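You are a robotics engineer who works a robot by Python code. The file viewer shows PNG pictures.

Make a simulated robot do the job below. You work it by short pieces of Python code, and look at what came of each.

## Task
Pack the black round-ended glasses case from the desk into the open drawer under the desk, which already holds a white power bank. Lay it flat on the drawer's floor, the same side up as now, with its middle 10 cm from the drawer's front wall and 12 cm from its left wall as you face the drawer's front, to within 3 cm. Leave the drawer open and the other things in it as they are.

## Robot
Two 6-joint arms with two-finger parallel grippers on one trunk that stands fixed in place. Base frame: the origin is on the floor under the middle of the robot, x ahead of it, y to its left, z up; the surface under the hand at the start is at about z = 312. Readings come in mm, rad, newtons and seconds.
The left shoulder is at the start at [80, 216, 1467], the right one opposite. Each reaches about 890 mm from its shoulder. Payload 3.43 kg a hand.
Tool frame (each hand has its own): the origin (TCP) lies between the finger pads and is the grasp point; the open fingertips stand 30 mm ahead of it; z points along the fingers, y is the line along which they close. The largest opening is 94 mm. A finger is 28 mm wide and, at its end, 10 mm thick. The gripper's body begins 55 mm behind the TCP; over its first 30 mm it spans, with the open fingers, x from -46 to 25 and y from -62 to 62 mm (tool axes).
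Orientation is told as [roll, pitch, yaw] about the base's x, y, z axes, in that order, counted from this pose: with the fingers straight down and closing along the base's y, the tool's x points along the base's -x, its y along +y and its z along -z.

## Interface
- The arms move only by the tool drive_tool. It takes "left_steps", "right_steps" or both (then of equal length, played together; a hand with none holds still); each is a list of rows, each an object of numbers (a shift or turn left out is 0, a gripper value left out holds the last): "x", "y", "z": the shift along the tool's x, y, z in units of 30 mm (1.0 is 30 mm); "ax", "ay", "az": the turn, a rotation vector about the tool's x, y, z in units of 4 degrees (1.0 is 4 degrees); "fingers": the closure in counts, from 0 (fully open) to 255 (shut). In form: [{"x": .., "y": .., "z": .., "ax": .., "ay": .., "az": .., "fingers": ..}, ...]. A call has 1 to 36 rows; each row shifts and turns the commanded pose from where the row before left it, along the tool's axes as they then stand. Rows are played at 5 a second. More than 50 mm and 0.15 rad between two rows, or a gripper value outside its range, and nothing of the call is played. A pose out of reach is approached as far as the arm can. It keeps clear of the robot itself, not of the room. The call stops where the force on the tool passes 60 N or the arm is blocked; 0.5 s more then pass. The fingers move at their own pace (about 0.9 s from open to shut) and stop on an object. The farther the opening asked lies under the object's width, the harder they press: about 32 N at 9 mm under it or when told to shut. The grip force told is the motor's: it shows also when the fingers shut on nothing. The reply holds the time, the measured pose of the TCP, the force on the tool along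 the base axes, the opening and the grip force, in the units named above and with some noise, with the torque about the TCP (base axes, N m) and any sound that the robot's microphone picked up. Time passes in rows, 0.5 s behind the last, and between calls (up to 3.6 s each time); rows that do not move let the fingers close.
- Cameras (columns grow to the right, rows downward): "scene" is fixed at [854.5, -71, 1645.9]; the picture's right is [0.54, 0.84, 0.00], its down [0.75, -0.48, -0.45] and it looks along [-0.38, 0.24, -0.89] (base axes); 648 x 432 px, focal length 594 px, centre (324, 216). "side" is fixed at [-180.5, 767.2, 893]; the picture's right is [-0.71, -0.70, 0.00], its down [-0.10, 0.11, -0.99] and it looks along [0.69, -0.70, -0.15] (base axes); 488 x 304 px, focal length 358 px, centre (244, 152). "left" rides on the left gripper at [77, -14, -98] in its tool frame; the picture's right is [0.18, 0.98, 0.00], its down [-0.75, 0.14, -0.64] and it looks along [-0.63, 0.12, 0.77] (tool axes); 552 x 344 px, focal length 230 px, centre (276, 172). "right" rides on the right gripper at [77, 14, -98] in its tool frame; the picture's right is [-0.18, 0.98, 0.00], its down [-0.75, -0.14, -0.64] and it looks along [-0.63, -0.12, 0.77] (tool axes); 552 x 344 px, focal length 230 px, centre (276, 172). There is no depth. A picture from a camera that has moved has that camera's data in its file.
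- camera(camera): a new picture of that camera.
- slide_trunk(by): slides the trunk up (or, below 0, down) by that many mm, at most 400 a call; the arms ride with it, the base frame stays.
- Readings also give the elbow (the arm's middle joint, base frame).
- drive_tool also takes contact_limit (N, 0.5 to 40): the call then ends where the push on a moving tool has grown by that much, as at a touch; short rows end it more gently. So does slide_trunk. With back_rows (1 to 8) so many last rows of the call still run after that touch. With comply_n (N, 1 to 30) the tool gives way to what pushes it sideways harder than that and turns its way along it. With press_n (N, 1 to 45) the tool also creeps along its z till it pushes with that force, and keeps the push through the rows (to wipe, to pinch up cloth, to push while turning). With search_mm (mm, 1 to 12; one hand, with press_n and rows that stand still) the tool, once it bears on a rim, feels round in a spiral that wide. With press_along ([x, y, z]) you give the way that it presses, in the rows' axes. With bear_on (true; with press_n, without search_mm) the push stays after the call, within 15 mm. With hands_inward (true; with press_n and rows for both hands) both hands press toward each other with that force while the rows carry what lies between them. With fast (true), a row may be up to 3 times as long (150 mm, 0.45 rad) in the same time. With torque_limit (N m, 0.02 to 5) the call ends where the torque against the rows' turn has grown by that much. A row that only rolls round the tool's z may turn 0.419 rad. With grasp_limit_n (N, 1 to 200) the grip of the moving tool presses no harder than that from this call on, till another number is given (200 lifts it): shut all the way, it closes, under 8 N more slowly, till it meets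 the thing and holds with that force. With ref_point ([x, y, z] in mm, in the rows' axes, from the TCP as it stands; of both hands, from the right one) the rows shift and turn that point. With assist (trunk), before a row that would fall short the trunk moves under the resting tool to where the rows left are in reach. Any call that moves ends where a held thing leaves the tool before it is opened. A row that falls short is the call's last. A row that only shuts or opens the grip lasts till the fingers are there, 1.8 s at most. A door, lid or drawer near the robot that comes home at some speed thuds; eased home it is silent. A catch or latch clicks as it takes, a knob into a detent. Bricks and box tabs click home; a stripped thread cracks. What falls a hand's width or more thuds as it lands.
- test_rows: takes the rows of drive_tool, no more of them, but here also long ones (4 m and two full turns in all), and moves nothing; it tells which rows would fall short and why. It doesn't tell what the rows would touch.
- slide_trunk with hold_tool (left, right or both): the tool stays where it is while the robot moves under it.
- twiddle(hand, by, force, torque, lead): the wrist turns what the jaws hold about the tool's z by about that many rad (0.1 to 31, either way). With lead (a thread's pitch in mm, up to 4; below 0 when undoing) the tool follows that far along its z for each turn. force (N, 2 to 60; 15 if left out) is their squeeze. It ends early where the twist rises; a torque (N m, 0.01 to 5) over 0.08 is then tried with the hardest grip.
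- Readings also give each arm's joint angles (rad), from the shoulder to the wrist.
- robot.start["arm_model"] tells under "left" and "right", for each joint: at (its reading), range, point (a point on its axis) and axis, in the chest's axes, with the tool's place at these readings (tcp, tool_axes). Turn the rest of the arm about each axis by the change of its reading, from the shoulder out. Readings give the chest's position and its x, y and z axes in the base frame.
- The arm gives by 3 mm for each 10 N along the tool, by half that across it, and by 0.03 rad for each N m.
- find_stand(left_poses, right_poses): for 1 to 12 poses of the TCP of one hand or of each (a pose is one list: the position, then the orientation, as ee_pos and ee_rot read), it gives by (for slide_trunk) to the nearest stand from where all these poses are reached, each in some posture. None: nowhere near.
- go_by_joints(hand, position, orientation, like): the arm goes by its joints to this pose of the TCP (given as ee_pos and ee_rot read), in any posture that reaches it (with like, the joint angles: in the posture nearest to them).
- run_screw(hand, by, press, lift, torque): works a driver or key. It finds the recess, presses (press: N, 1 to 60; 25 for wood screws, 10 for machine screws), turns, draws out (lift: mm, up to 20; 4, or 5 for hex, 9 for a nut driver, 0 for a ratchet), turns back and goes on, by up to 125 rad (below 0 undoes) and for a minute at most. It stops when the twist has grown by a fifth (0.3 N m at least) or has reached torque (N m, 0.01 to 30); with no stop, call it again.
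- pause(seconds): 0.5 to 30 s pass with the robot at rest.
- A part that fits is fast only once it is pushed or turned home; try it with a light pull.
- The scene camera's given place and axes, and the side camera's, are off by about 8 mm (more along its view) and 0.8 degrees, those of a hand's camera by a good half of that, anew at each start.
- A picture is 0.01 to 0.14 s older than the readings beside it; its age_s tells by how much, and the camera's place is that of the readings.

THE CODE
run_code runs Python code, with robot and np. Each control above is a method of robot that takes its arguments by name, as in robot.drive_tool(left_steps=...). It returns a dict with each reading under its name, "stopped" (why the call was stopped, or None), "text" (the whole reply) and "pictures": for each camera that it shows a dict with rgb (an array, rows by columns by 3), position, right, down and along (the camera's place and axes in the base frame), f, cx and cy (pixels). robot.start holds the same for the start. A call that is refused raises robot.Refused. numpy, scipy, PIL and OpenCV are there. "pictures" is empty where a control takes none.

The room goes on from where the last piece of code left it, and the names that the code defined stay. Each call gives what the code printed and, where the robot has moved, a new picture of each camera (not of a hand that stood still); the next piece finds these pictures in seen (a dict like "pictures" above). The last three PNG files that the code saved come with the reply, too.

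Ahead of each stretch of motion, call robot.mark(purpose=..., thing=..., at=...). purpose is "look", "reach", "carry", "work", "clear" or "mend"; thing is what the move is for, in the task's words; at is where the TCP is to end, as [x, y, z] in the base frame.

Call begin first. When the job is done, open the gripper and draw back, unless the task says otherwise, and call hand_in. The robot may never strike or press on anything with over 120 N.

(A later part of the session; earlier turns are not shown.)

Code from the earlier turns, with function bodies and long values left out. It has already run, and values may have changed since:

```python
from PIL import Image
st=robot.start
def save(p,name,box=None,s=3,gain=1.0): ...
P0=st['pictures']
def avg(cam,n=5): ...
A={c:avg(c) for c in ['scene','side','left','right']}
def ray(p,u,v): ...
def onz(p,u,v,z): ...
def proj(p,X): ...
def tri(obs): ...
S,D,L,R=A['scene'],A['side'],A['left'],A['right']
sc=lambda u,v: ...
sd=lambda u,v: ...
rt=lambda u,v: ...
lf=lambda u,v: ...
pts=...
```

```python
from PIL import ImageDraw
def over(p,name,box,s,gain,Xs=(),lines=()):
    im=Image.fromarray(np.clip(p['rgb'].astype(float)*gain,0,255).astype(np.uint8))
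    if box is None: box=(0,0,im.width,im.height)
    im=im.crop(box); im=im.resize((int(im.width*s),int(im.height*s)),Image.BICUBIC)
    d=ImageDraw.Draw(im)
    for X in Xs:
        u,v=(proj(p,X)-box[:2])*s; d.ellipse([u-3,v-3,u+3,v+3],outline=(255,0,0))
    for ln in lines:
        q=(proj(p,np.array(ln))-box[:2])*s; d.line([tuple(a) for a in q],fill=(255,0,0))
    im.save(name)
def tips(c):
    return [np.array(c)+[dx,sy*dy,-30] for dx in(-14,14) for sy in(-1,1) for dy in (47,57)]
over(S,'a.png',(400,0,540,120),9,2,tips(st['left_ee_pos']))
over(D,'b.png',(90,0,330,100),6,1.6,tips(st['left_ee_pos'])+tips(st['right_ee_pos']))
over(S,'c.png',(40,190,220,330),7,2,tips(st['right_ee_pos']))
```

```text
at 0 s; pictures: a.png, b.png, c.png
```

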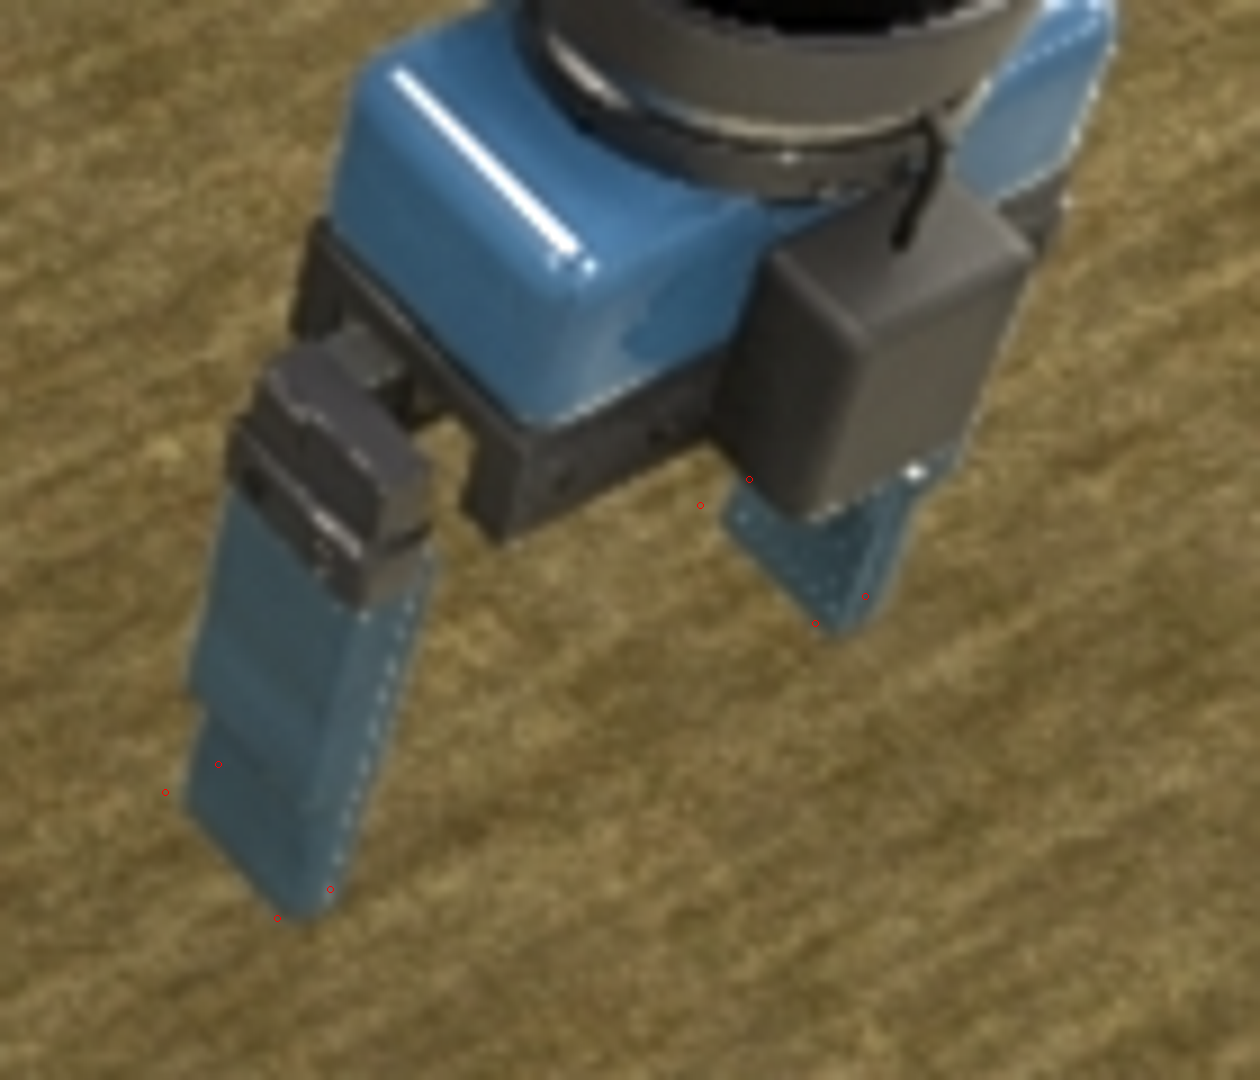

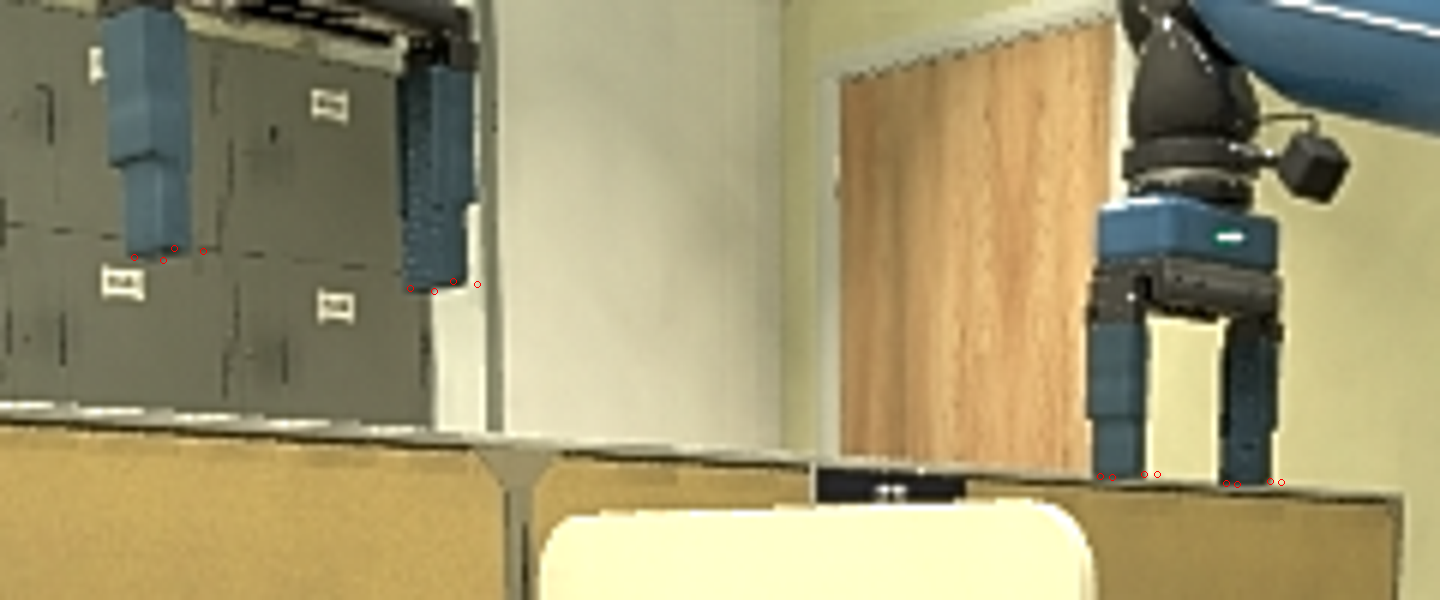

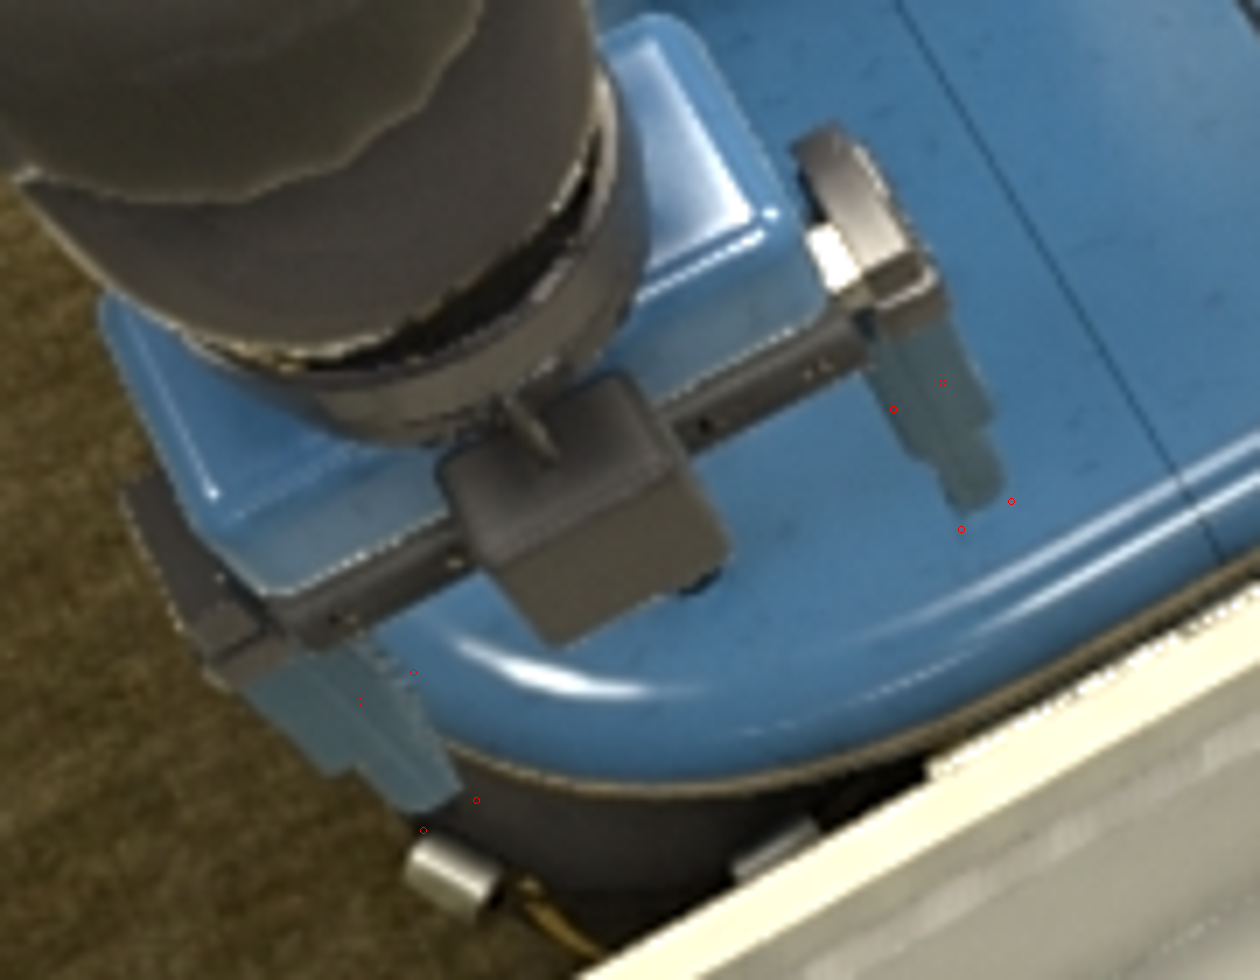

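```python
from scipy.optimize import least_squares
from scipy.spatial.transform import Rotation as Rot
cams=['scene','side','left','right']
def adj(p,d):
    q=dict(p);Rm=Rot.from_rotvec(d[3:]).as_matrix()
    q['position']=np.array(p['position'])+d[:3]
    for k in['right','down','along']: q[k]=Rm@np.array(p[k])
    return q
names=dict(yaw=0,yc=-35,hw=209,xo=355,xi=371,zt=453,xc=671,zc=598,hwc=210,xh=633,zh=516,hh=85,zb=459,hi=165,ho=177,zw=430,zf=312,xf=375,xd=620,zd=740,zd2=715)
keys=list(names)
lp=np.array(st['left_ee_pos']);rp=np.array(st['right_ee_pos'])
def W(m,x,y,z):
    c,s=np.cos(m['yaw']),np.sin(m['yaw']); x=x-500
    return np.array([500+c*x-s*y,m['yc']+s*x+c*y,z])
def res(v,show=False):
    C={c:adj(A[c],v[6*i:6*i+6]) for i,c in enumerate(cams)}
    m=dict(zip(keys,v[24:]));r=[]
    def P(X,*obs,w=1):
        for c,u,vv in obs:
            e=(proj(C[c],X)-[u,vv]); r.extend(e/0.5*w)
            if show: print('P',c,np.round(X),np.round(e,1))
    def Ln(X1,X2,*obs):
        for c,u,vv in obs:
            a,b=proj(C[c],X1),proj(C[c],X2);n=np.array([b[1]-a[1],a[0]-b[0]]);n/=np.linalg.norm(n)
            e=n@(np.array([u,vv])-a); r.append(e/0.5)
            if show: print('L',c,np.round(X1),np.round(e,1))
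    w=lambda x,y,z:W(m,x,y,z)
    P(w(m['xo'],m['hw'],m['zt']),*pts['fr_L_out']);P(w(m['xi'],m['hw'],m['zt']),*pts['fr_L_in'])
    P(w(m['xo'],-m['hw'],m['zt']),*pts['fr_R_out']);P(w(m['xi'],-m['hw'],m['zt']),*pts['fr_R_in'])
    P(w(m['xc'],m['hwc'],m['zc']),*pts['cab_L']);P(w(m['xc'],-m['hwc'],m['zc']),*pts['cab_R'])
    P(w(m['xh'],m['hh'],m['zh']),*pts['h_L']);P(w(m['xh'],-m['hh'],m['zh']),*pts['h_R'])
    P(w(m['xc'],m['hw'],m['zb']),*pts['top_bl']);P(w(m['xc'],-m['hw'],m['zb']),*pts['top_br'])
    # left wall top inner / outer, floor line
    Ln(w(400,m['hi'],m['zw']),w(650,m['hi'],m['zw']),sc(735,202),sc(921,490),rt(744,0),rt(717,298),lf(889,0),lf(917,372))
    Ln(w(400,m['ho'],m['zw']),w(650,m['ho'],m['zw']),sc(744,178),sc(943,478),rt(767,0),rt(735,295),sd(303,690),sd(665,872))
    Ln(w(400,m['hi'],m['zf']),w(650,m['hi'],m['zf']),sc(746,280),sc(889,506),rt(679,0),rt(661,305))
    Ln(w(400,-m['hi'],m['zw']),w(650,-m['hi'],m['zw']),sc(184,517),sc(352,843),rt(153,0),rt(241,388),lf(205,0))
    Ln(w(400,-m['ho'],m['zw']),w(650,-m['ho'],m['zw']),sc(160,510),sc(330,856),rt(128,0),rt(224,390),lf(180,0),sd(1020,666),sd(680,552))
    Ln(w(400,-m['hi'],m['zf']),w(650,-m['hi'],m['zf']),sc(240,568),sc(368,828),rt(217,200),rt(255,380),lf(372,20),lf(430,228))
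    Ln(w(m['xf'],-150,m['zf']),w(m['xf'],150,m['zf']),sc(746,280),sc(440,455),sc(240,568))
    Ln(w(m['xd'],-200,m['zd']),w(m['xd'],400,m['zd']),sc(288,886),sc(1438,172),rt(50,636),rt(630,543),rt(1400,421),lf(0,470),lf(1295,674),sd(0,238),sd(850,133))
    Ln(w(m['xd'],-200,m['zd2']),w(m['xd'],400,m['zd2']),rt(1400,388),rt(900,467),rt(150,589),lf(0,434),lf(1295,640),sd(0,280),sd(850,163))
    # fingertips
    P(lp+[14,-57,-30],('scene',400+293/9,928/9),w=.6);P(lp+[-14,-57,-30],('scene',400+180/9,805/9),w=.6)
    P(lp+[-14,47,-30],('scene',400+720/9,520/9),w=.6);P(lp+[14,47,-30],('scene',400+833/9,640/9),w=.6)
    P(rp+[14,52,-30],('scene',40+981/7,190+503/7),w=.6);P(rp+[14,-52,-30],('scene',40+437/7,190+804/7),w=.6)
    P(lp+[0,52,-30],('side',90+158/6,254/6),w=.6);P(lp+[0,-52,-30],('side',90+436/6,289/6),w=.6)
    P(rp+[0,52,-30],('side',90+1119/6,479/6),w=.6);P(rp+[0,-52,-30],('side',90+1245/6,486/6),w=.6)
    r.append((m['zf']-312)/3)
    for i,c in enumerate(cams):
        s=1 if i<2 else .55
        r.extend(v[6*i:6*i+3]/(6*s));r.extend(v[6*i+3:6*i+6]/(0.009*s))
    return np.array(r)
v0=np.r_[np.zeros(24),[names[k] for k in keys]]
sol=least_squares(res,v0,x_scale='jac',loss='soft_l1')
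M=dict(zip(keys,sol.x[24:]));print({k:round(v,3) for k,v in M.items()})
print(np.round(sol.x[:24].reshape(4,6),4))
res(sol.x,True)
C={c:adj(A[c],sol.x[6*i:6*i+6]) for i,c in enumerate(cams)}
```

```text
{'yaw': np.float64(0.001), 'yc': np.float64(-35.22), 'hw': np.float64(207.471), 'xo': np.float64(351.701), 'xi': np.float64(367.485), 'zt': np.float64(455.147), 'xc': np.float64(669.128), 'zc': np.float64(598.594), 'hwc': np.float64(209.187), 'xh': np.float64(630.481), 'zh': np.float64(518.187), 'hh': np.float64(85.099), 'zb': np.float64(461.549), 'hi': np.float64(164.84), 'ho': np.float64(176.987), 'zw': np.float64(425.878), 'zf': np.float64(312.393), 'xf': np.float64(383.195), 'xd': np.float64(650.166), 'zd': np.float64(748.85), 'zd2': np.float64(725.385)}
[[ 1.7319e+00 -6.4166e+00 -6.4732e+00  1.2500e-02  3.3000e-03  6.3000e-03]
 [-1.2737e+00 -8.5110e-01  1.0422e+00 -3.0000e-03  3.0000e-03 -2.7000e-03]
 [-1.5687e+00 -2.3902e+00  3.5330e-01  3.0000e-04  3.1000e-03 -4.7000e-03]
 [ 3.1596e+00 -3.4124e+00 -2.9602e+00  3.7000e-03 -2.0000e-03  2.0000e-03]]
P scene [352. 172. 455.] [0.1 0. ]
P side [352. 172. 455.] [-0.1  0.2]
P scene [367. 172. 455.] [-0.2  0.5]
P side [367. 172. 455.] [-0.2  0.2]
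P scene [ 352. -243.  455.] [ 0.2 -0.5]
P side [ 352. -243.  455.] [-0.2 -0.2]
P scene [ 368. -243.  455.] [-0.6  0. ]
P side [ 368. -243.  455.] [ 0.2 -0.3]
P side [669. 174. 599.] [0.3 0.2]
P right [669. 174. 599.] [ 0. -0.]
P left [669. 174. 599.] [-0.3  0.1]
P side [ 669. -244.  599.] [0.5 0.3]
P right [ 669. -244.  599.] [-0.2  0.5]
P side [630.  50. 518.] [-0.5  0. ]
P right [630.  50. 518.] [ 0.1 -0.3]
P left [630.  50. 518.] [-0.3 -0.2]
P side [ 631. -120.  518.] [-0.  -0.7]
P right [ 631. -120.  518.] [-0.5  0.3]
P left [ 631. -120.  518.] [ 0.8 -0.1]
P side [669. 172. 462.] [0.4 0.2]
P right [669. 172. 462.] [0.  0.1]
P left [669. 172. 462.] [0.3 0.1]
P side [ 669. -243.  462.] [-0.3 -0.3]
P right [ 669. -243.  462.] [ 0.2 -0.1]
L scene [400. 130. 426.] 0.1
L scene [400. 130. 426.] -0.2
L right [400. 130. 426.] -0.0
L right [400. 130. 426.] 0.4
L left [400. 130. 426.] -0.1
L left [400. 130. 426.] 0.1
L scene [400. 142. 426.] -0.2
L scene [400. 142. 426.] 0.3
L right [400. 142. 426.] 0.3
L right [400. 142. 426.] 0.2
L side [400. 142. 426.] -0.1
L side [400. 142. 426.] 0.3
L scene [400. 130. 312.] -0.2
L scene [400. 130. 312.] -0.7
L right [400. 130. 312.] -0.2
L right [400. 130. 312.] -0.1
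L scene [ 400. -200.  426.] -0.8
L scene [ 400. -200.  426.] -0.0
L right [ 400. -200.  426.] 0.7
L right [ 400. -200.  426.] -0.3
L left [ 400. -200.  426.] 0.3
L scene [ 400. -212.  426.] 0.9
L scene [ 400. -212.  426.] 0.2
L right [ 400. -212.  426.] -0.1
L right [ 400. -212.  426.] -0.3
L left [ 400. -212.  426.] 0.3
L side [ 400. -212.  426.] -0.1
L side [ 400. -212.  426.] -0.6
L scene [ 400. -200.  312.] 0.6
L scene [ 400. -200.  312.] -0.5
L right [ 400. -200.  312.] -0.5
L right [ 400. -200.  312.] -1.0
L left [ 400. -200.  312.] 0.1
L left [ 400. -200.  312.] -0.9
L scene [ 383. -185.  312.] -0.6
L scene [ 383. -185.  312.] -0.0
L scene [ 383. -185.  312.] 0.6
L scene [ 650. -235.  749.] -0.1
L scene [ 650. -235.  749.] 0.1
L right [ 650. -235.  749.] -0.4
L right [ 650. -235.  749.] -0.0
L right [ 650. -235.  749.] 0.1
L left [ 650. -235.  749.] -0.1
L left [ 650. -235.  749.] -0.2
L side [ 650. -235.  749.] 0.7
L side [ 650. -235.  749.] -0.0
L right [ 650. -235.  725.] -0.2
L right [ 650. -235.  725.] 0.3
L right [ 650. -235.  725.] 0.1
L left [ 650. -235.  725.] -0.0
L left [ 650. -235.  725.] 0.4
L side [ 650. -235.  725.] -0.3
L side [ 650. -235.  725.] -0.1
P scene [ 516.  317. 1001.] [-0. -0.]
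P scene [ 488.  317. 1001.] [ 0.1 -0.4]
P scene [ 488.  421. 1001.] [-0.4  0.3]
P scene [ 516.  421. 1001.] [-0.1  0.1]
P scene [520. -71. 948.] [0.  0.6]
P scene [ 520. -175.  948.] [-0.  -0.1]
P side [ 502.  426. 1001.] [0.2 0.1]
P side [ 502.  322. 1001.] [-0.2 -0.3]
P side [506. -71. 948.] [ 0.1 -0.1]
P side [ 506. -175.  948.] [0.  0.1]
at 0 s; pictures: none, as the robot has not moved
```

```python
from scipy.spatial import ConvexHull
sil={'scene':[(330+u/9,270+v/9) for u,v in [(128,650),(150,570),(215,510),(400,385),(560,290),(720,192),(800,162),(900,205),(965,290),(980,360),(950,445),(800,553),(650,655),(500,748),(380,820),(310,838),(220,805),(150,730)]],
'side':[(140+u/16,120+v/16) for u,v in [(195,340),(215,285),(290,255),(500,235),(700,222),(880,213),(950,240),(972,305),(940,375),(800,402),(600,425),(400,445),(290,450),(220,420)]],
'left':[(u/5,v/5) for u,v in [(454,680),(470,635),(510,615),(480,727),(540,762),(620,778),(700,789)]],
'right':[(200+u/4,v/4) for u,v in [(1335,552),(1315,516),(1280,502),(1310,600),(1250,633),(1150,652),(1040,667),(925,553)]]}
def shape(q):
    x,y,yaw,Lh,Wh,H,rr,re=q
    out=[]
    for ph in np.linspace(-np.pi/2,np.pi/2,15):
        ins=rr*(1-np.cos(ph)); z=M['zd']+H/2+np.sign(ph)*(H/2-min(rr,H/2))+min(rr,H/2)*np.sin(ph)
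        for th in np.linspace(0,2*np.pi,48,endpoint=False)+.01:
            a=np.sign(np.cos(th))*(Lh-re)+(re-ins)*np.cos(th); b=(Wh-ins)*np.sin(th)
            out.append([x+b*np.cos(yaw)-a*np.sin(yaw),y+b*np.sin(yaw)+a*np.cos(yaw),z])
    return np.array(out)
def rs(q):
    X=shape(q);r=[]
    for c,ps in sil.items():
        h=ConvexHull(proj(C[c],X)).equations
        r.extend((np.array(ps)@h[:,:2].T+h[:,2]).max(1))
    return np.array(r)
s2=least_squares(rs,[700,150,0,80,30,40,15,30],x_scale=[1,1,.01,1,1,1,1,1],diff_step=None)
print(np.round(s2.x,3),np.round(s2.fun,1))
Q=s2.x
for u,v in [(315,605),(418,547)]: print('pb near',onz(C['scene'],*sc(u,v)[1:],328))
for u,v in [(243,162),(333,145)]: print('pb far',onz(C['right'],*rt(u,v)[1:],328))
print('glue',onz(C['side'],*sd(636,728)[1:],312))
print('mag',onz(C['side'],*sd(488,700)[1:],322))
print('other',onz(C['left'],*lf(805,312)[1:],320))
print('loop',[np.round(onz(C['scene'],330+u/9,270+v/9,M['zd']+Q[5]/2)) for u,v in[(230,485),(290,400),(420,300),(560,222),(690,198)]])
over(C['scene'],'a.png',(330,270,460,380),9,1.8,shape(Q)[48*7:48*8])
over(C['right'],'b.png',(410,110,550,180),9,2.2,shape(Q)[48*7:48*8])
```

```text
[6.93682e+02 1.56670e+02 8.00000e-03 8.10420e+01 2.94100e+01 4.25260e+01
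 3.05500e+01 2.70460e+01] [ 0.1 -0.2 -0.5  0.2 -0.5 -0.9 -0.3 -1.3 -1.3 -0.6 -0.   0.5  0.7  0.1
 -0.4 -0.2 -0.5 -0.1 -0.9 -0.3 -1.  -1.1 -1.3 -0.5  0.4 -0.   0.1 -1.1
 -1.1 -1.3 -0.7 -0.4  0.5  0.4  0.3 -0.3 -0.6  0.3  0.4  2.   0.9  0.1
  1.2 -0.2  0.6  0.4 -0. ]
pb near [ 428.0079484 -171.3160638  328.       ]
pb near [ 429.336499   -108.68620086  328.        ]
pb far [ 558.59058907 -175.4300811   328.        ]
pb far [ 559.9753643  -110.51499986  328.        ]
glue [ 694.66084034 -146.37414592  312.        ]
mag [793.33752092 -86.22233359 322.        ]
other [694.67858078  26.45858952 320.        ]
loop [array([663., 110., 770.]), array([656., 127., 770.]), array([653., 155., 770.]), array([655., 184., 770.]), array([663., 205., 770.])]
at 0 s; pictures: a.png, b.png
```

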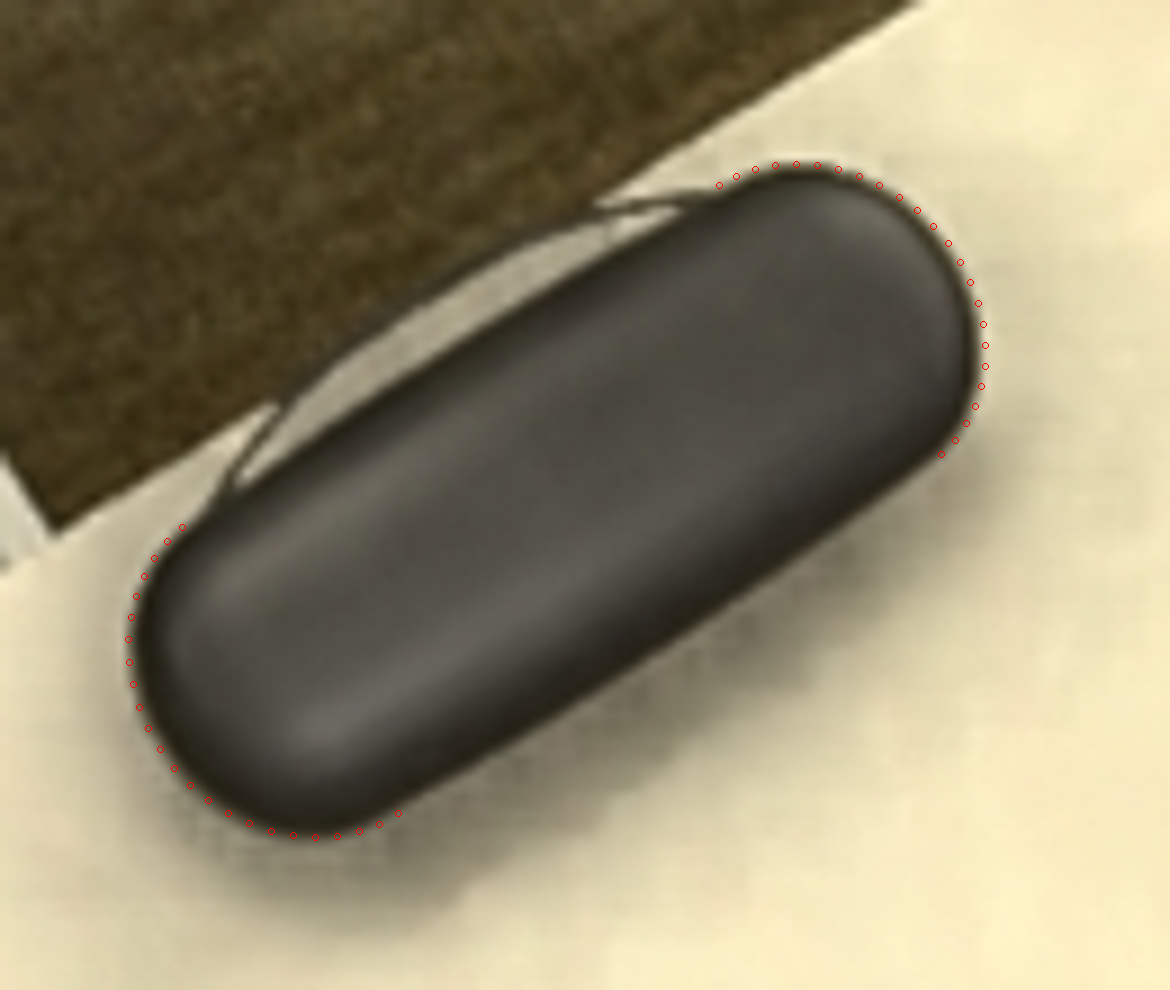

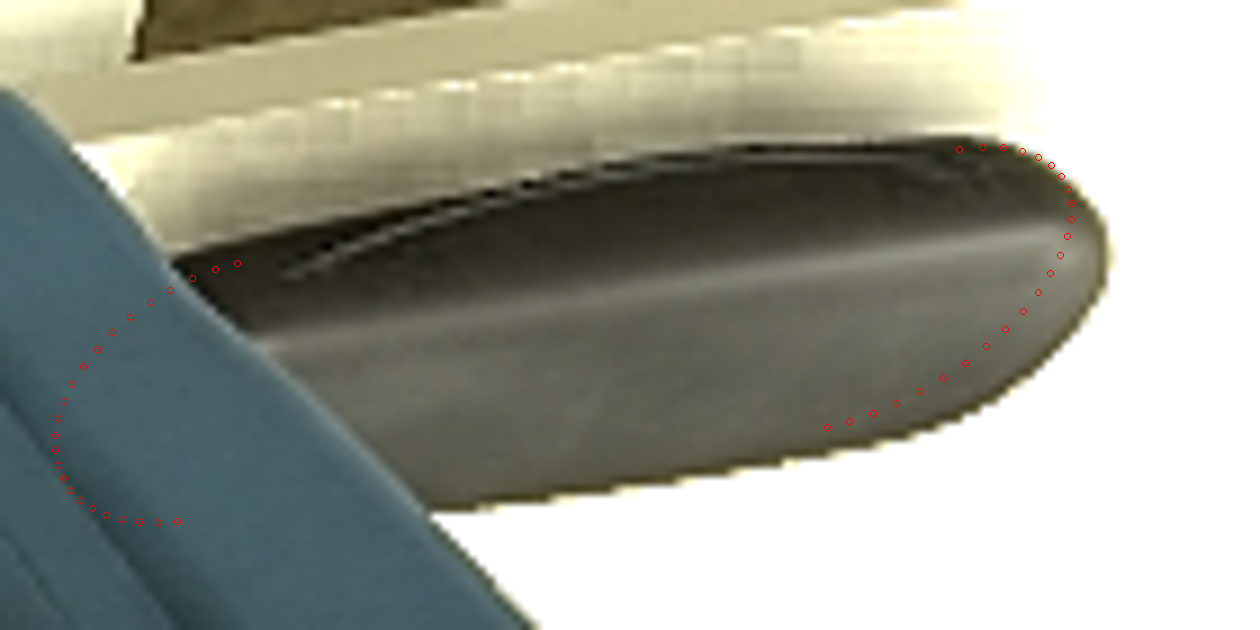

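```python
R0=np.diag([-1.,1,-1])
def Rm(rpy): return Rot.from_euler('xyz',rpy).as_matrix()@R0
def rows_from(p0,r0,poses,fingers=None):
    rows=[];p=np.array(p0,float);Rc=Rm(r0)
    for i,(pp,rr) in enumerate(poses):
        Rn=Rm(rr);d=Rc.T@(np.array(pp)-p)/30;a=np.degrees(Rot.from_matrix(Rc.T@Rn).as_rotvec())/4
        row=dict(x=d[0],y=d[1],z=d[2],ax=a[0],ay=a[1],az=a[2]);row={k:float(v) for k,v in row.items()}
        if fingers is not None: row['fingers']=fingers
        rows.append(row);p=np.array(pp,float);Rc=Rn
    return rows
def ease(n):
    t=np.arange(1,n+1)/n; return t*t*(3-2*t)
def line(s,h,p1,r1,n,fingers=None):
    p0=np.array(s[h+'_ee_pos']);r0=np.array(s[h+'_ee_rot'])
    return rows_from(p0,r0,[(p0+(np.array(p1)-p0)*t,r0+(np.array(r1)-r0)*t) for t in ease(n)],fingers)
YAW=np.pi/2+0.008
lr=line(st,'left',[690,156.5,1035],[0,0,YAW],18)
rr=line(st,'right',[505.6,-295,978.4],[0,0,0],18)
print(robot.test_rows(left_steps=lr,right_steps=rr)['text'])
print(robot.find_stand(left_poses=[[690,157,785,0,0,YAW],[690,157,830,0,0,YAW]]))
print(robot.find_stand(left_poses=[[481,10,345,0,0,YAW],[481,10,540,0,0,YAW]]))
```

```text
every row is in reach
{'stopped': None, 'text': 'by: -300.0', 'by': -300.0, 'pictures': {}}
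{'stopped': None, 'text': 'by: None', 'by': None, 'pictures': {}}
at 0 s; pictures: scene, side
```

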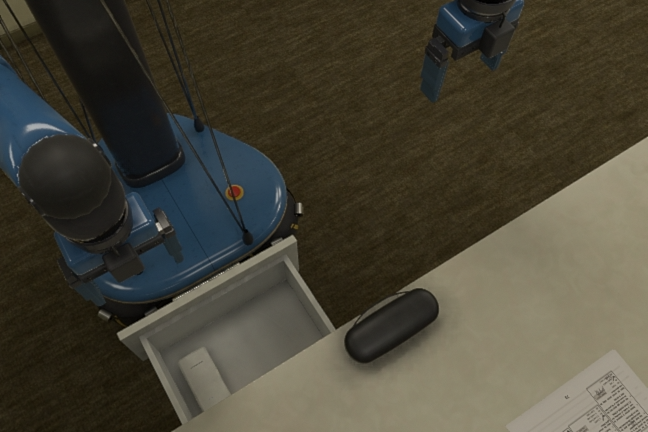

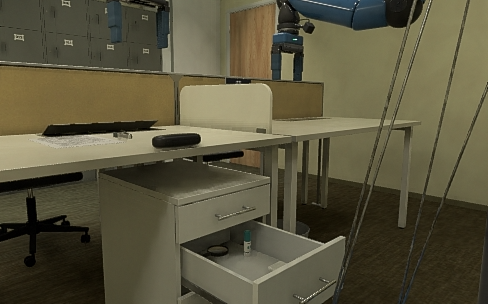

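```python
for z in [345,400,450,500,540,600,700]:
    print(z,[robot.find_stand(left_poses=[[481,10,z,0,0,y]])['by'] for y in (YAW,0,-YAW)],[robot.find_stand(right_poses=[[481,10,z,0,0,y]])['by'] for y in (YAW,0,-YAW)])
print(robot.find_stand(left_poses=[[690,157,785,0,0,YAW]]))
print(robot.find_stand(right_poses=[[690,157,785,0,0,YAW]]))
```

```text
345 [-600.0, -600.0, -600.0] [-600.0, -600.0, -600.0]
400 [-500.0, -600.0, -600.0] [-600.0, -600.0, -600.0]
450 [-500.0, -500.0, -500.0] [-500.0, -500.0, -500.0]
500 [-400.0, -500.0, -500.0] [-500.0, -500.0, -500.0]
540 [-400.0, -400.0, -400.0] [-400.0, -400.0, -400.0]
600 [-300.0, -400.0, -400.0] [-400.0, -400.0, -400.0]
700 [-200.0, -300.0, -300.0] [-300.0, -300.0, -300.0]
{'stopped': None, 'text': 'by: -300.0', 'by': -300.0, 'pictures': {}}
{'stopped': None, 'text': 'by: None', 'by': None, 'pictures': {}}
at 0 s; pictures: scene, side
```

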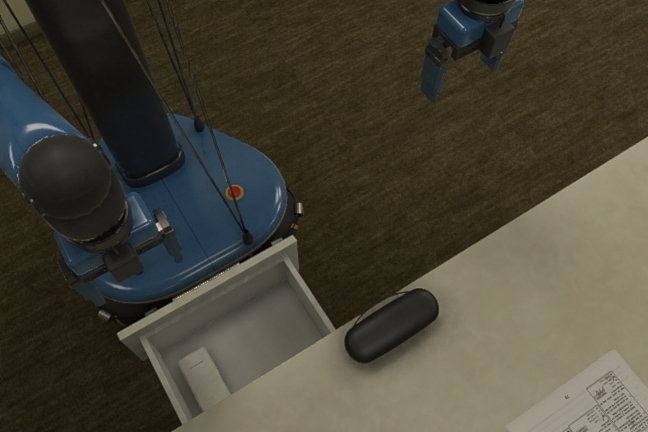

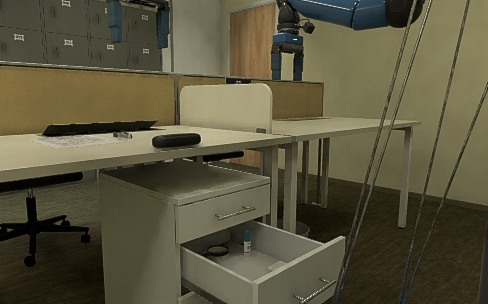

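```python
ps=[([690,156.5,1035],[0,0,YAW]),([690,156.5,1075],[0,0,YAW]),([600,100,1075],[0,0,YAW]),([520,40,1030],[0,0,YAW])]+[([481,10,z],[0,0,YAW]) for z in (980,900,850,820,800,780,760,740)]
print(robot.test_rows(left_steps=rows_from(st['left_ee_pos'],st['left_ee_rot'],ps),right_steps=rows_from(st['right_ee_pos'],st['right_ee_rot'],[([500,-340,978.4],[0,0,0])]*len(ps)))['text'])
```

```text
left hand would fall short: row 12 (row 12: the arm is stretched; short by 6.0 mm and 0.0 rad; the last pose is in reach with the trunk moved by -100.0 mm; with assist the robot looks for a place from which the rows are in reach)
at 0 s; pictures: scene, side
```

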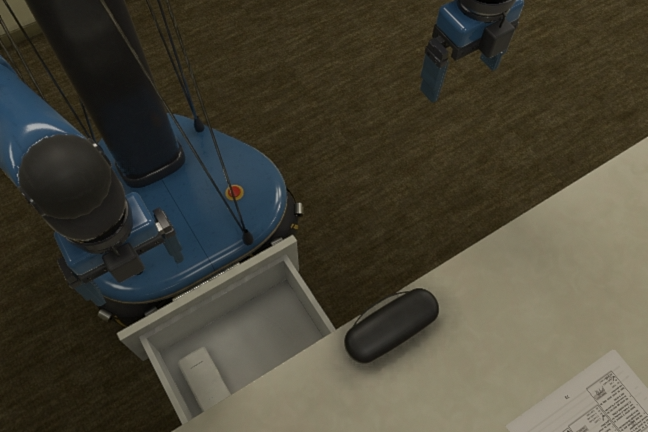

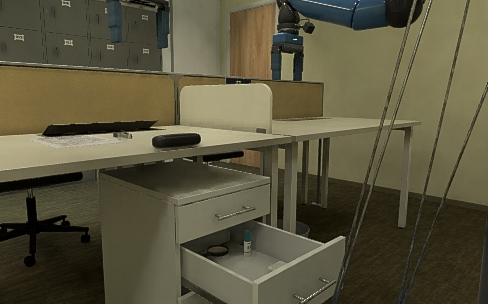

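```python
lr=line(st,'left',[690,156.5,1050],[0,0,YAW],18)
rr=line(st,'right',[505.6,-325,978.4],[0,0,0],18)
t=robot.test_rows(left_steps=lr,right_steps=rr)['text'];print(t)
if t.startswith('every'):
    robot.mark(purpose='reach',thing='black round-ended glasses case',at=[690,156.5,850])
    s=robot.drive_tool(left_steps=lr,right_steps=rr);print(s['text']); s_a=s
    if not s['stopped']:
        s=robot.slide_trunk(by=850-s['left_ee_pos'][2]);print(s['text'])
```

```text
every row is in reach
time: 4.2
left_ee_pos: [688.1, 154.1, 1049.8]
left_ee_rot: [0.004, -0.001, 1.578]
left_force: [-0.2, -0.3, 0.1]
left_moment: [0.01, 0.0, -0.02]
left_gripper_width: 93.9
left_grip_force: 0.1
left_joint angles: [-0.099, 0.833, 0.0, 0.871, 0.0, -1.707, 1.677]
left_elbow: [373.7, 187.6, 1249.3]
right_ee_pos: [506.5, -325.9, 977.9]
right_ee_rot: [0.001, -0.001, 0.001]
right_force: [1.5, -0.1, -0.5]
right_moment: [0.03, -0.01, -0.04]
right_gripper_width: 93.9
right_grip_force: 0.1
right_joint angles: [0.25, 0.251, 0.0, 1.62, 0.0, -1.869, -0.25]
right_elbow: [200.6, -249.4, 1127.2]
left joints allow a turn about the tool's z of: [4.538, -1.222]
right joints allow a turn about the tool's z of: [3.142, -2.618]
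trunk travel left (down, up): [-798.0, 42.0]
chest position: [-0.9, 0.5, 1466.2]
chest axes: [[1.0, 0.0, -0.0003], [0.0, 1.0, 0.0], [0.0003, 0.0, 1.0]]
time: 7.1
left_ee_pos: [689.0, 155.3, 851.1]
left_ee_rot: [0.002, -0.001, 1.578]
left_force: [0.1, -0.2, 1.1]
left_moment: [-0.04, 0.03, 0.0]
left_gripper_width: 93.9
left_grip_force: 0.0
left_joint angles: [-0.098, 0.831, 0.0, 0.876, 0.0, -1.709, 1.676]
left_elbow: [369.4, 187.3, 1049.9]
right_ee_pos: [505.3, -325.7, 779.8]
right_ee_rot: [0.001, -0.001, 0.001]
right_force: [-0.1, 0.3, -0.3]
right_moment: [-0.02, 0.0, -0.01]
right_gripper_width: 93.9
right_grip_force: 0.1
right_joint angles: [0.25, 0.25, 0.0, 1.623, 0.0, -1.873, -0.25]
right_elbow: [201.2, -247.5, 924.7]
trunk travel left (down, up): [-598.0, 242.0]
chest position: [-0.9, 0.1, 1268.1]
chest axes: [[1.0, 0.0, 0.0001], [0.0, 1.0, 0.0], [-0.0001, 0.0, 1.0]]
at 7 s; pictures: scene, right, left, side
```

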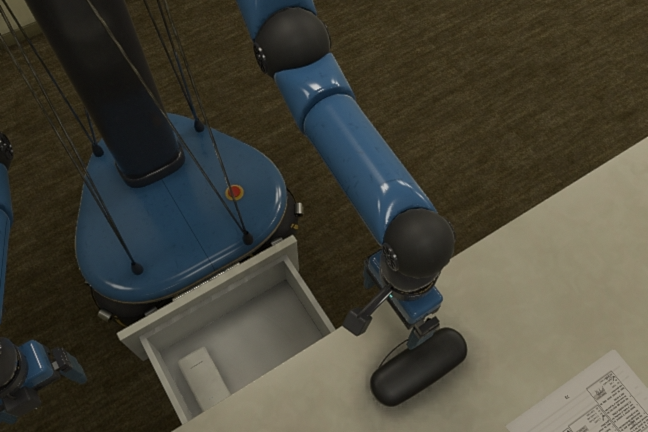

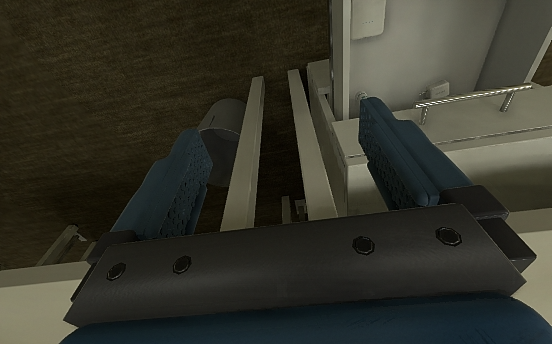

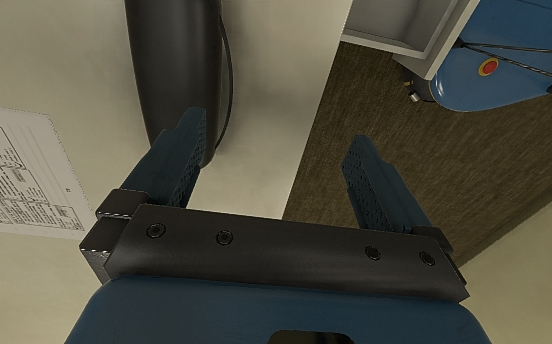

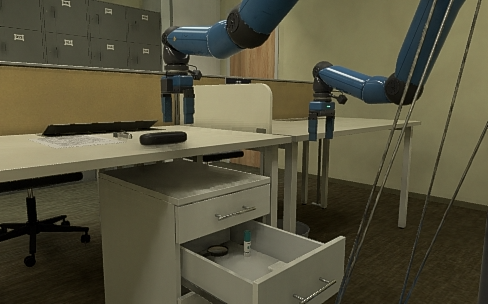

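```python
dsol={c:sol.x[6*i:6*i+6] for i,c in enumerate(cams)}
def cal(c,p):
    if c in('scene','side'): return adj(p,dsol[c])
    B0=np.array([A[c][k] for k in('right','down','along')]).T;B1=np.array([p[k] for k in('right','down','along')]).T
    T=B1@B0.T
    return adj(p,np.r_[T@dsol[c][:3],T@dsol[c][3:]])
old=seen
B={c:cal(c,avg(c,3)) for c in ['scene','side','left']}
print(np.abs(B['scene']['rgb']-old['scene']['rgb'])[320:410,360:470].mean())
print(s_a['pictures'].keys())
save(B['scene'],'a.png',(355,310,485,420),9,1.8)
save(B['side'],'b.png',(128,118,203,158),16,1.5)
save(B['left'],'c.png',(80,0,400,230),4,1.8)
```

```text
0.6987205387205387
dict_keys([])
at 7 s; pictures: a.png, b.png, c.png
```

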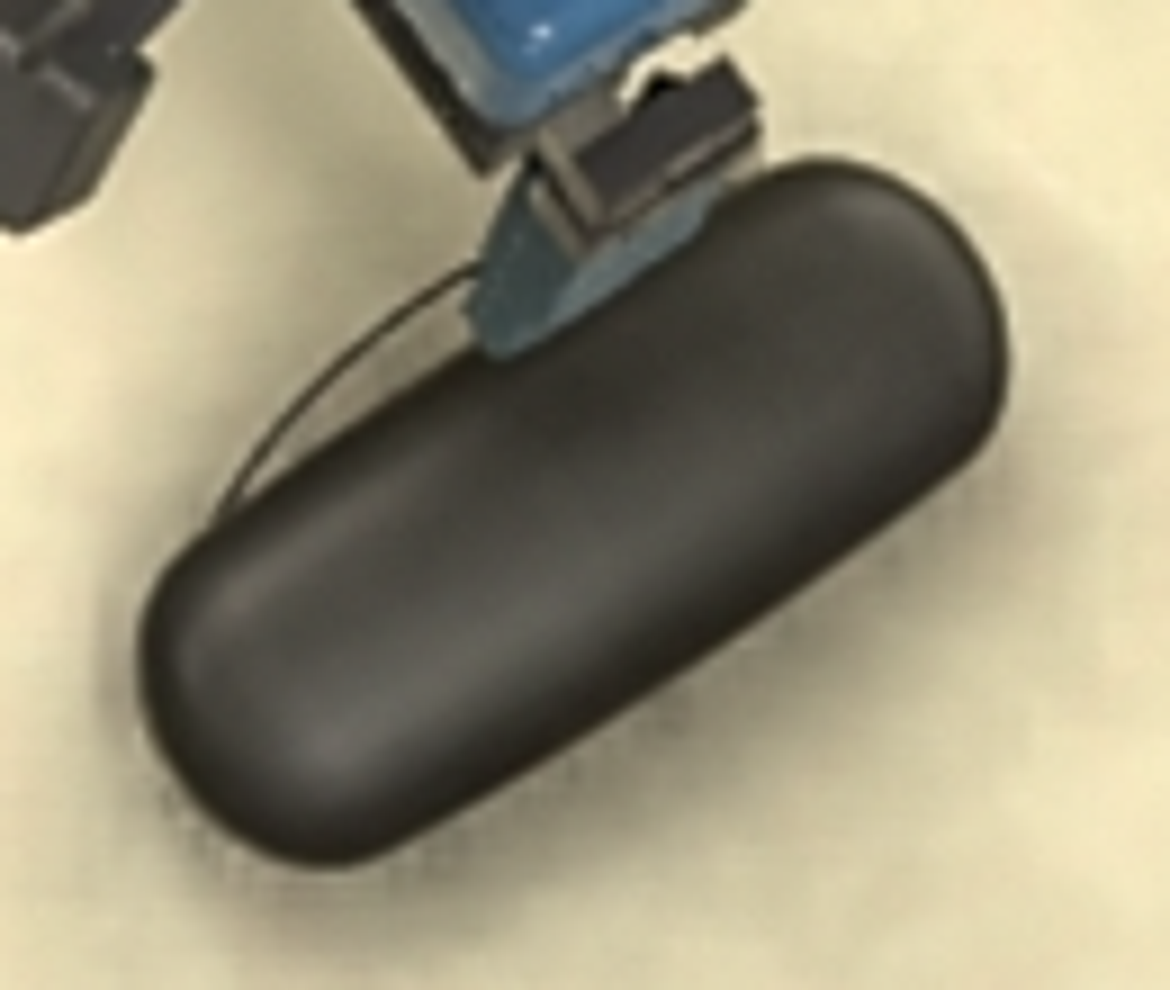

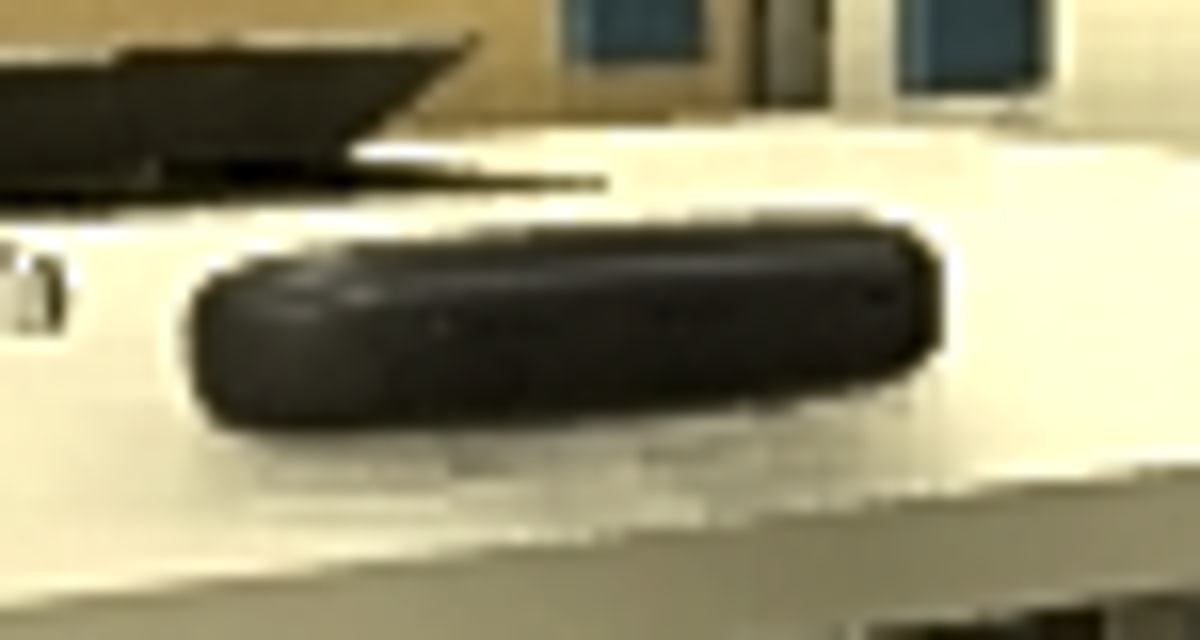

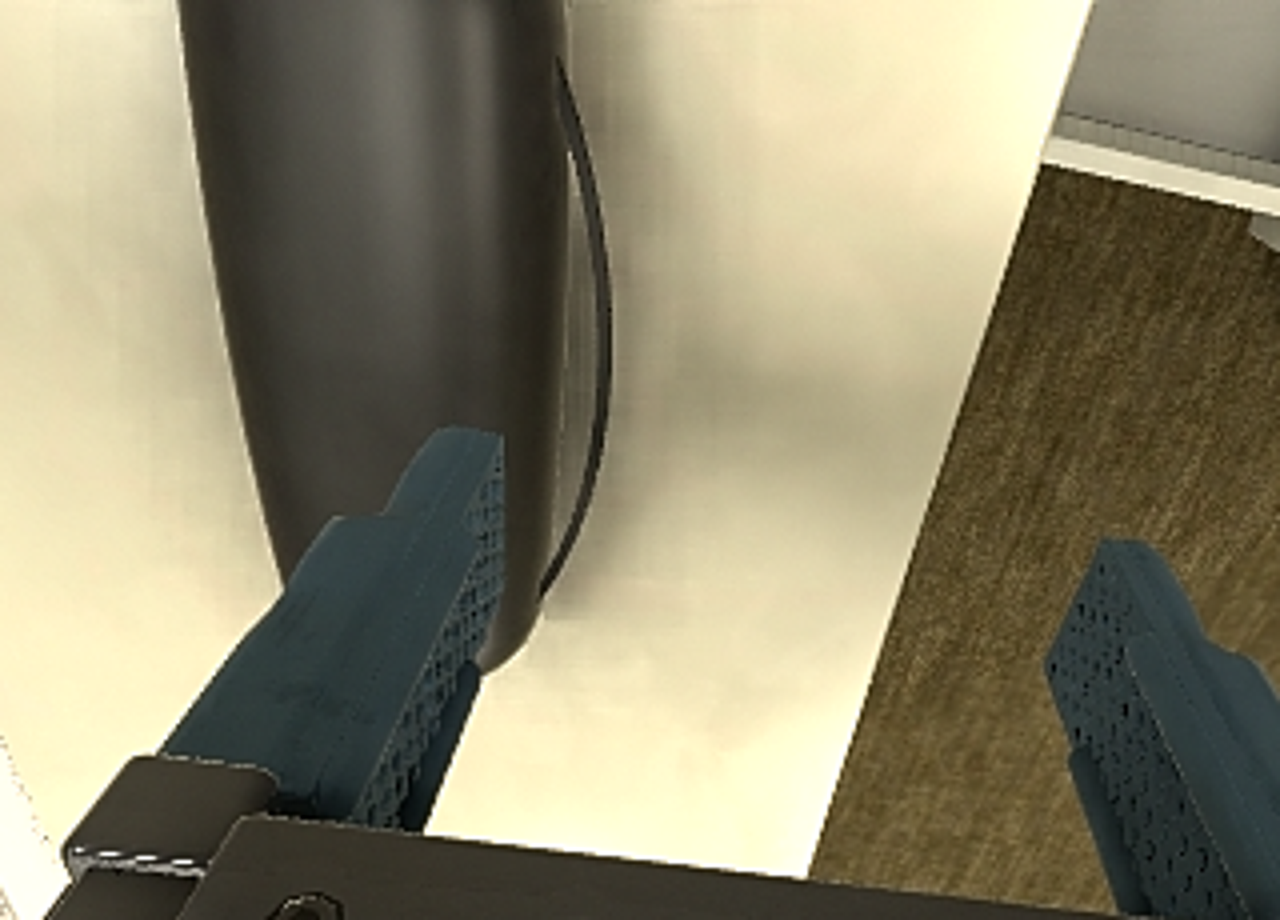

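```python
sil2={'scene':[(355+u/9,310+v/9) for u,v in [(137,660),(158,585),(215,525),(330,440),(450,360),(820,155),(920,195),(990,285),(1010,370),(975,460),(850,555),(700,660),(550,760),(400,850),(325,872),(230,835),(160,750)]],
'side':[(128+u/16,118+v/16) for u,v in [(190,340),(212,280),(290,252),(500,233),(700,222),(860,215),(925,238),(945,305),(915,372),(800,395),(600,415),(400,430),(280,434),(212,410)]],
'left':[(80+u/4,v/4) for u,v in [(178,10),(196,160),(223,330),(254,480),(282,580),(570,10),(568,200),(563,380),(550,540),(530,635),(490,672)]]}
def shape2(q):
    x,y,yaw,Lh,Wh,H,e1,e2=q
    sp=lambda a,e:np.sign(a)*np.abs(a)**e
    ph,th=np.meshgrid(np.linspace(-np.pi/2,np.pi/2,25),np.linspace(0,2*np.pi,96,endpoint=False)+.01)
    ins=e1*(1-np.cos(ph)); z=M['zd']+H/2+np.sign(ph)*(H/2-e1)+e1*np.sin(ph)
    a=np.sign(np.cos(th))*(Lh-e2)+(e2-ins)*np.cos(th); b=(Wh-ins)*np.sin(th)
    return np.stack([x+b*np.cos(yaw)-a*np.sin(yaw),y+b*np.sin(yaw)+a*np.cos(yaw),z],-1).reshape(-1,3)
def rs2(q,sil,C):
    X=shape2(q);r=[]
    for c,ps in sil.items():
        h=ConvexHull(proj(C[c],X)).equations
        r.extend((np.array(ps)@h[:,:2].T+h[:,2]).max(1))
    return np.array(r)
s3=least_squares(rs2,[755,150,0,80,30,40,15,30],x_scale=[1,1,.01,1,1,1,1,1],args=(sil2,B))
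print(np.round(s3.x,3).tolist(),np.round(s3.fun,1));Q2=s3.x
print('loop L',[np.round(onz(B['left'],80+u/4,v/4,770)) for u,v in[(556,60),(600,230),(612,330),(600,470),(545,595)]])
print('loop S',[np.round(onz(B['scene'],355+u/9,310+v/9,770)) for u,v in[(225,505),(330,370),(470,265)]])
print('edge',[np.round(onz(B['left'],80+u/4,v/4,M['zd']),1) for u,v in[(1040,165),(808,875)]])
for x in (745,750,755,760):
    print(x,robot.find_stand(left_poses=[[x,155,785,0,0,YAW]])['by'])
```

```text
[766.67, 153.052, -0.009, 78.878, 29.115, 43.03, 18.423, 29.077] [ 0.9  0.9 -0.   1.   1.3  1.7  0.4 -0.4 -0.1 -0.4 -0.7 -0.3 -0.2 -0.9
  0.1 -0.3 -0.1 -0.1 -0.6 -1.5 -1.3 -1.5 -1.1 -0.   0.2 -0.5 -1.6 -1.7
 -2.  -1.7 -0.5 -1.2  1.1  2.   1.1 -1.2 -0.7 -0.8  0.1 -1.3 -0.1  0.5]
loop L [array([740., 102., 770.]), array([731., 126., 770.]), array([728., 144., 770.]), array([728., 174., 770.]), array([739., 208., 770.])]
loop S [array([735., 105., 770.]), array([726., 132., 770.]), array([724., 162., 770.])]
edge [array([651.4, 104.5, 748.8]), array([651.9, 323. , 748.8])]
745 None
750 None
755 None
760 None
at 7 s; pictures: scene, side
```

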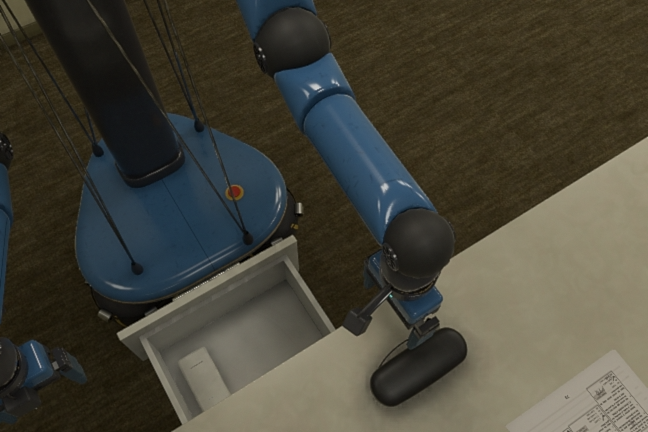

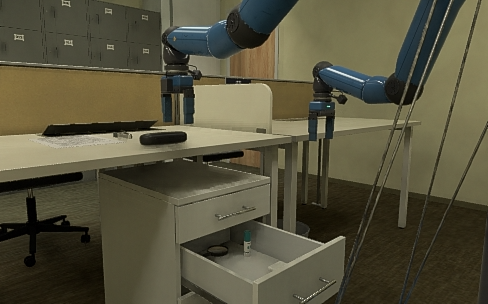

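```python
from scipy.ndimage import map_coordinates
def refine(p,ps,X):
    g=p['rgb'].mean(2);h=ConvexHull(proj(p,X)).equations;out=[]
    for q in ps:
        q=np.array(q);n=h[np.argmax(h[:,:2]@q+h[:,2]),:2];t=np.linspace(-2.5,2.5,51);tg=np.array([-n[1],n[0]])
        v=np.mean([map_coordinates(g,((q+k*tg)[None]+t[:,None]*n-0.5).T[::-1],order=1) for k in(-1,-.5,0,.5,1)],0)
        mid=(v[:12].mean()+v[-12:].mean())/2
        if v[-12:].mean()-v[:12].mean()<20: continue
        out.append(q+n*t[np.argmax(v>mid)])
    return out
def shape3(q):
    x,y,yaw,Lh,Wh,H,e1,e2,zb=q
    sp=lambda a,e:np.sign(a)*np.abs(a)**e
    ph,th=np.meshgrid(np.linspace(-np.pi/2,np.pi/2,41),np.linspace(0,2*np.pi,160,endpoint=False))
    a=Lh*sp(np.cos(ph),e1)*sp(np.cos(th),e2);b=Wh*sp(np.cos(ph),e1)*sp(np.sin(th),e2);z=zb+H/2+H/2*sp(np.sin(ph),e1)
    return np.stack([x+b*np.cos(yaw)-a*np.sin(yaw),y+b*np.sin(yaw)+a*np.cos(yaw),z],-1).reshape(-1,3)
def shape4(q):
    X=shape2(q[:8]);X[:,2]+=q[8]-M['zd'];return X
def rs3(q,sil,C,f):
    X=f(q);r=[]
    for c,ps in sil.items():
        h=ConvexHull(proj(C[c],X)).equations
        r.extend((np.array(ps)@h[:,:2].T+h[:,2]).max(1)*(0.3 if (c=='left' and C is B) else 1))
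    return np.array(r)
for sl,CC,q0 in((sil,C,[694,157,0,79,29,40,15,29]),(sil2,B,[766,153,0,79,29,40,15,29])):
    sr={c:refine(CC[c],ps,shape2(q0)) for c,ps in sl.items()}
    for f,ini in((shape3,q0[:6]+[.6,.5,749]),(shape4,q0+[749])):
        o=least_squares(rs3,ini,x_scale='jac',args=(sr,CC,f));print(np.round(o.x,3).tolist(),o.fun.std().round(2))
save(B['scene'],'a.png',(490,335,648,432),8,1.3)
save(B['left'],'b.png',(0,90,120,250),7,1.5)
save(B['side'],'c.png',(20,115,150,160),10,1.1)
```

```text
[693.38, 156.684, 0.004, 78.777, 29.335, 32.914, 0.43, 0.52, 753.163] 0.58
[693.404, 156.669, 0.005, 80.948, 29.897, 33.202, 15.631, 31.267, 753.54] 0.44
[765.683, 153.17, -0.009, 77.605, 29.8, 34.479, 0.43, 0.526, 753.343] 0.39
[765.7, 153.129, -0.01, 79.07, 29.332, 32.154, 10.958, 29.634, 754.793] 0.36
at 7 s; pictures: a.png, b.png, c.png
```

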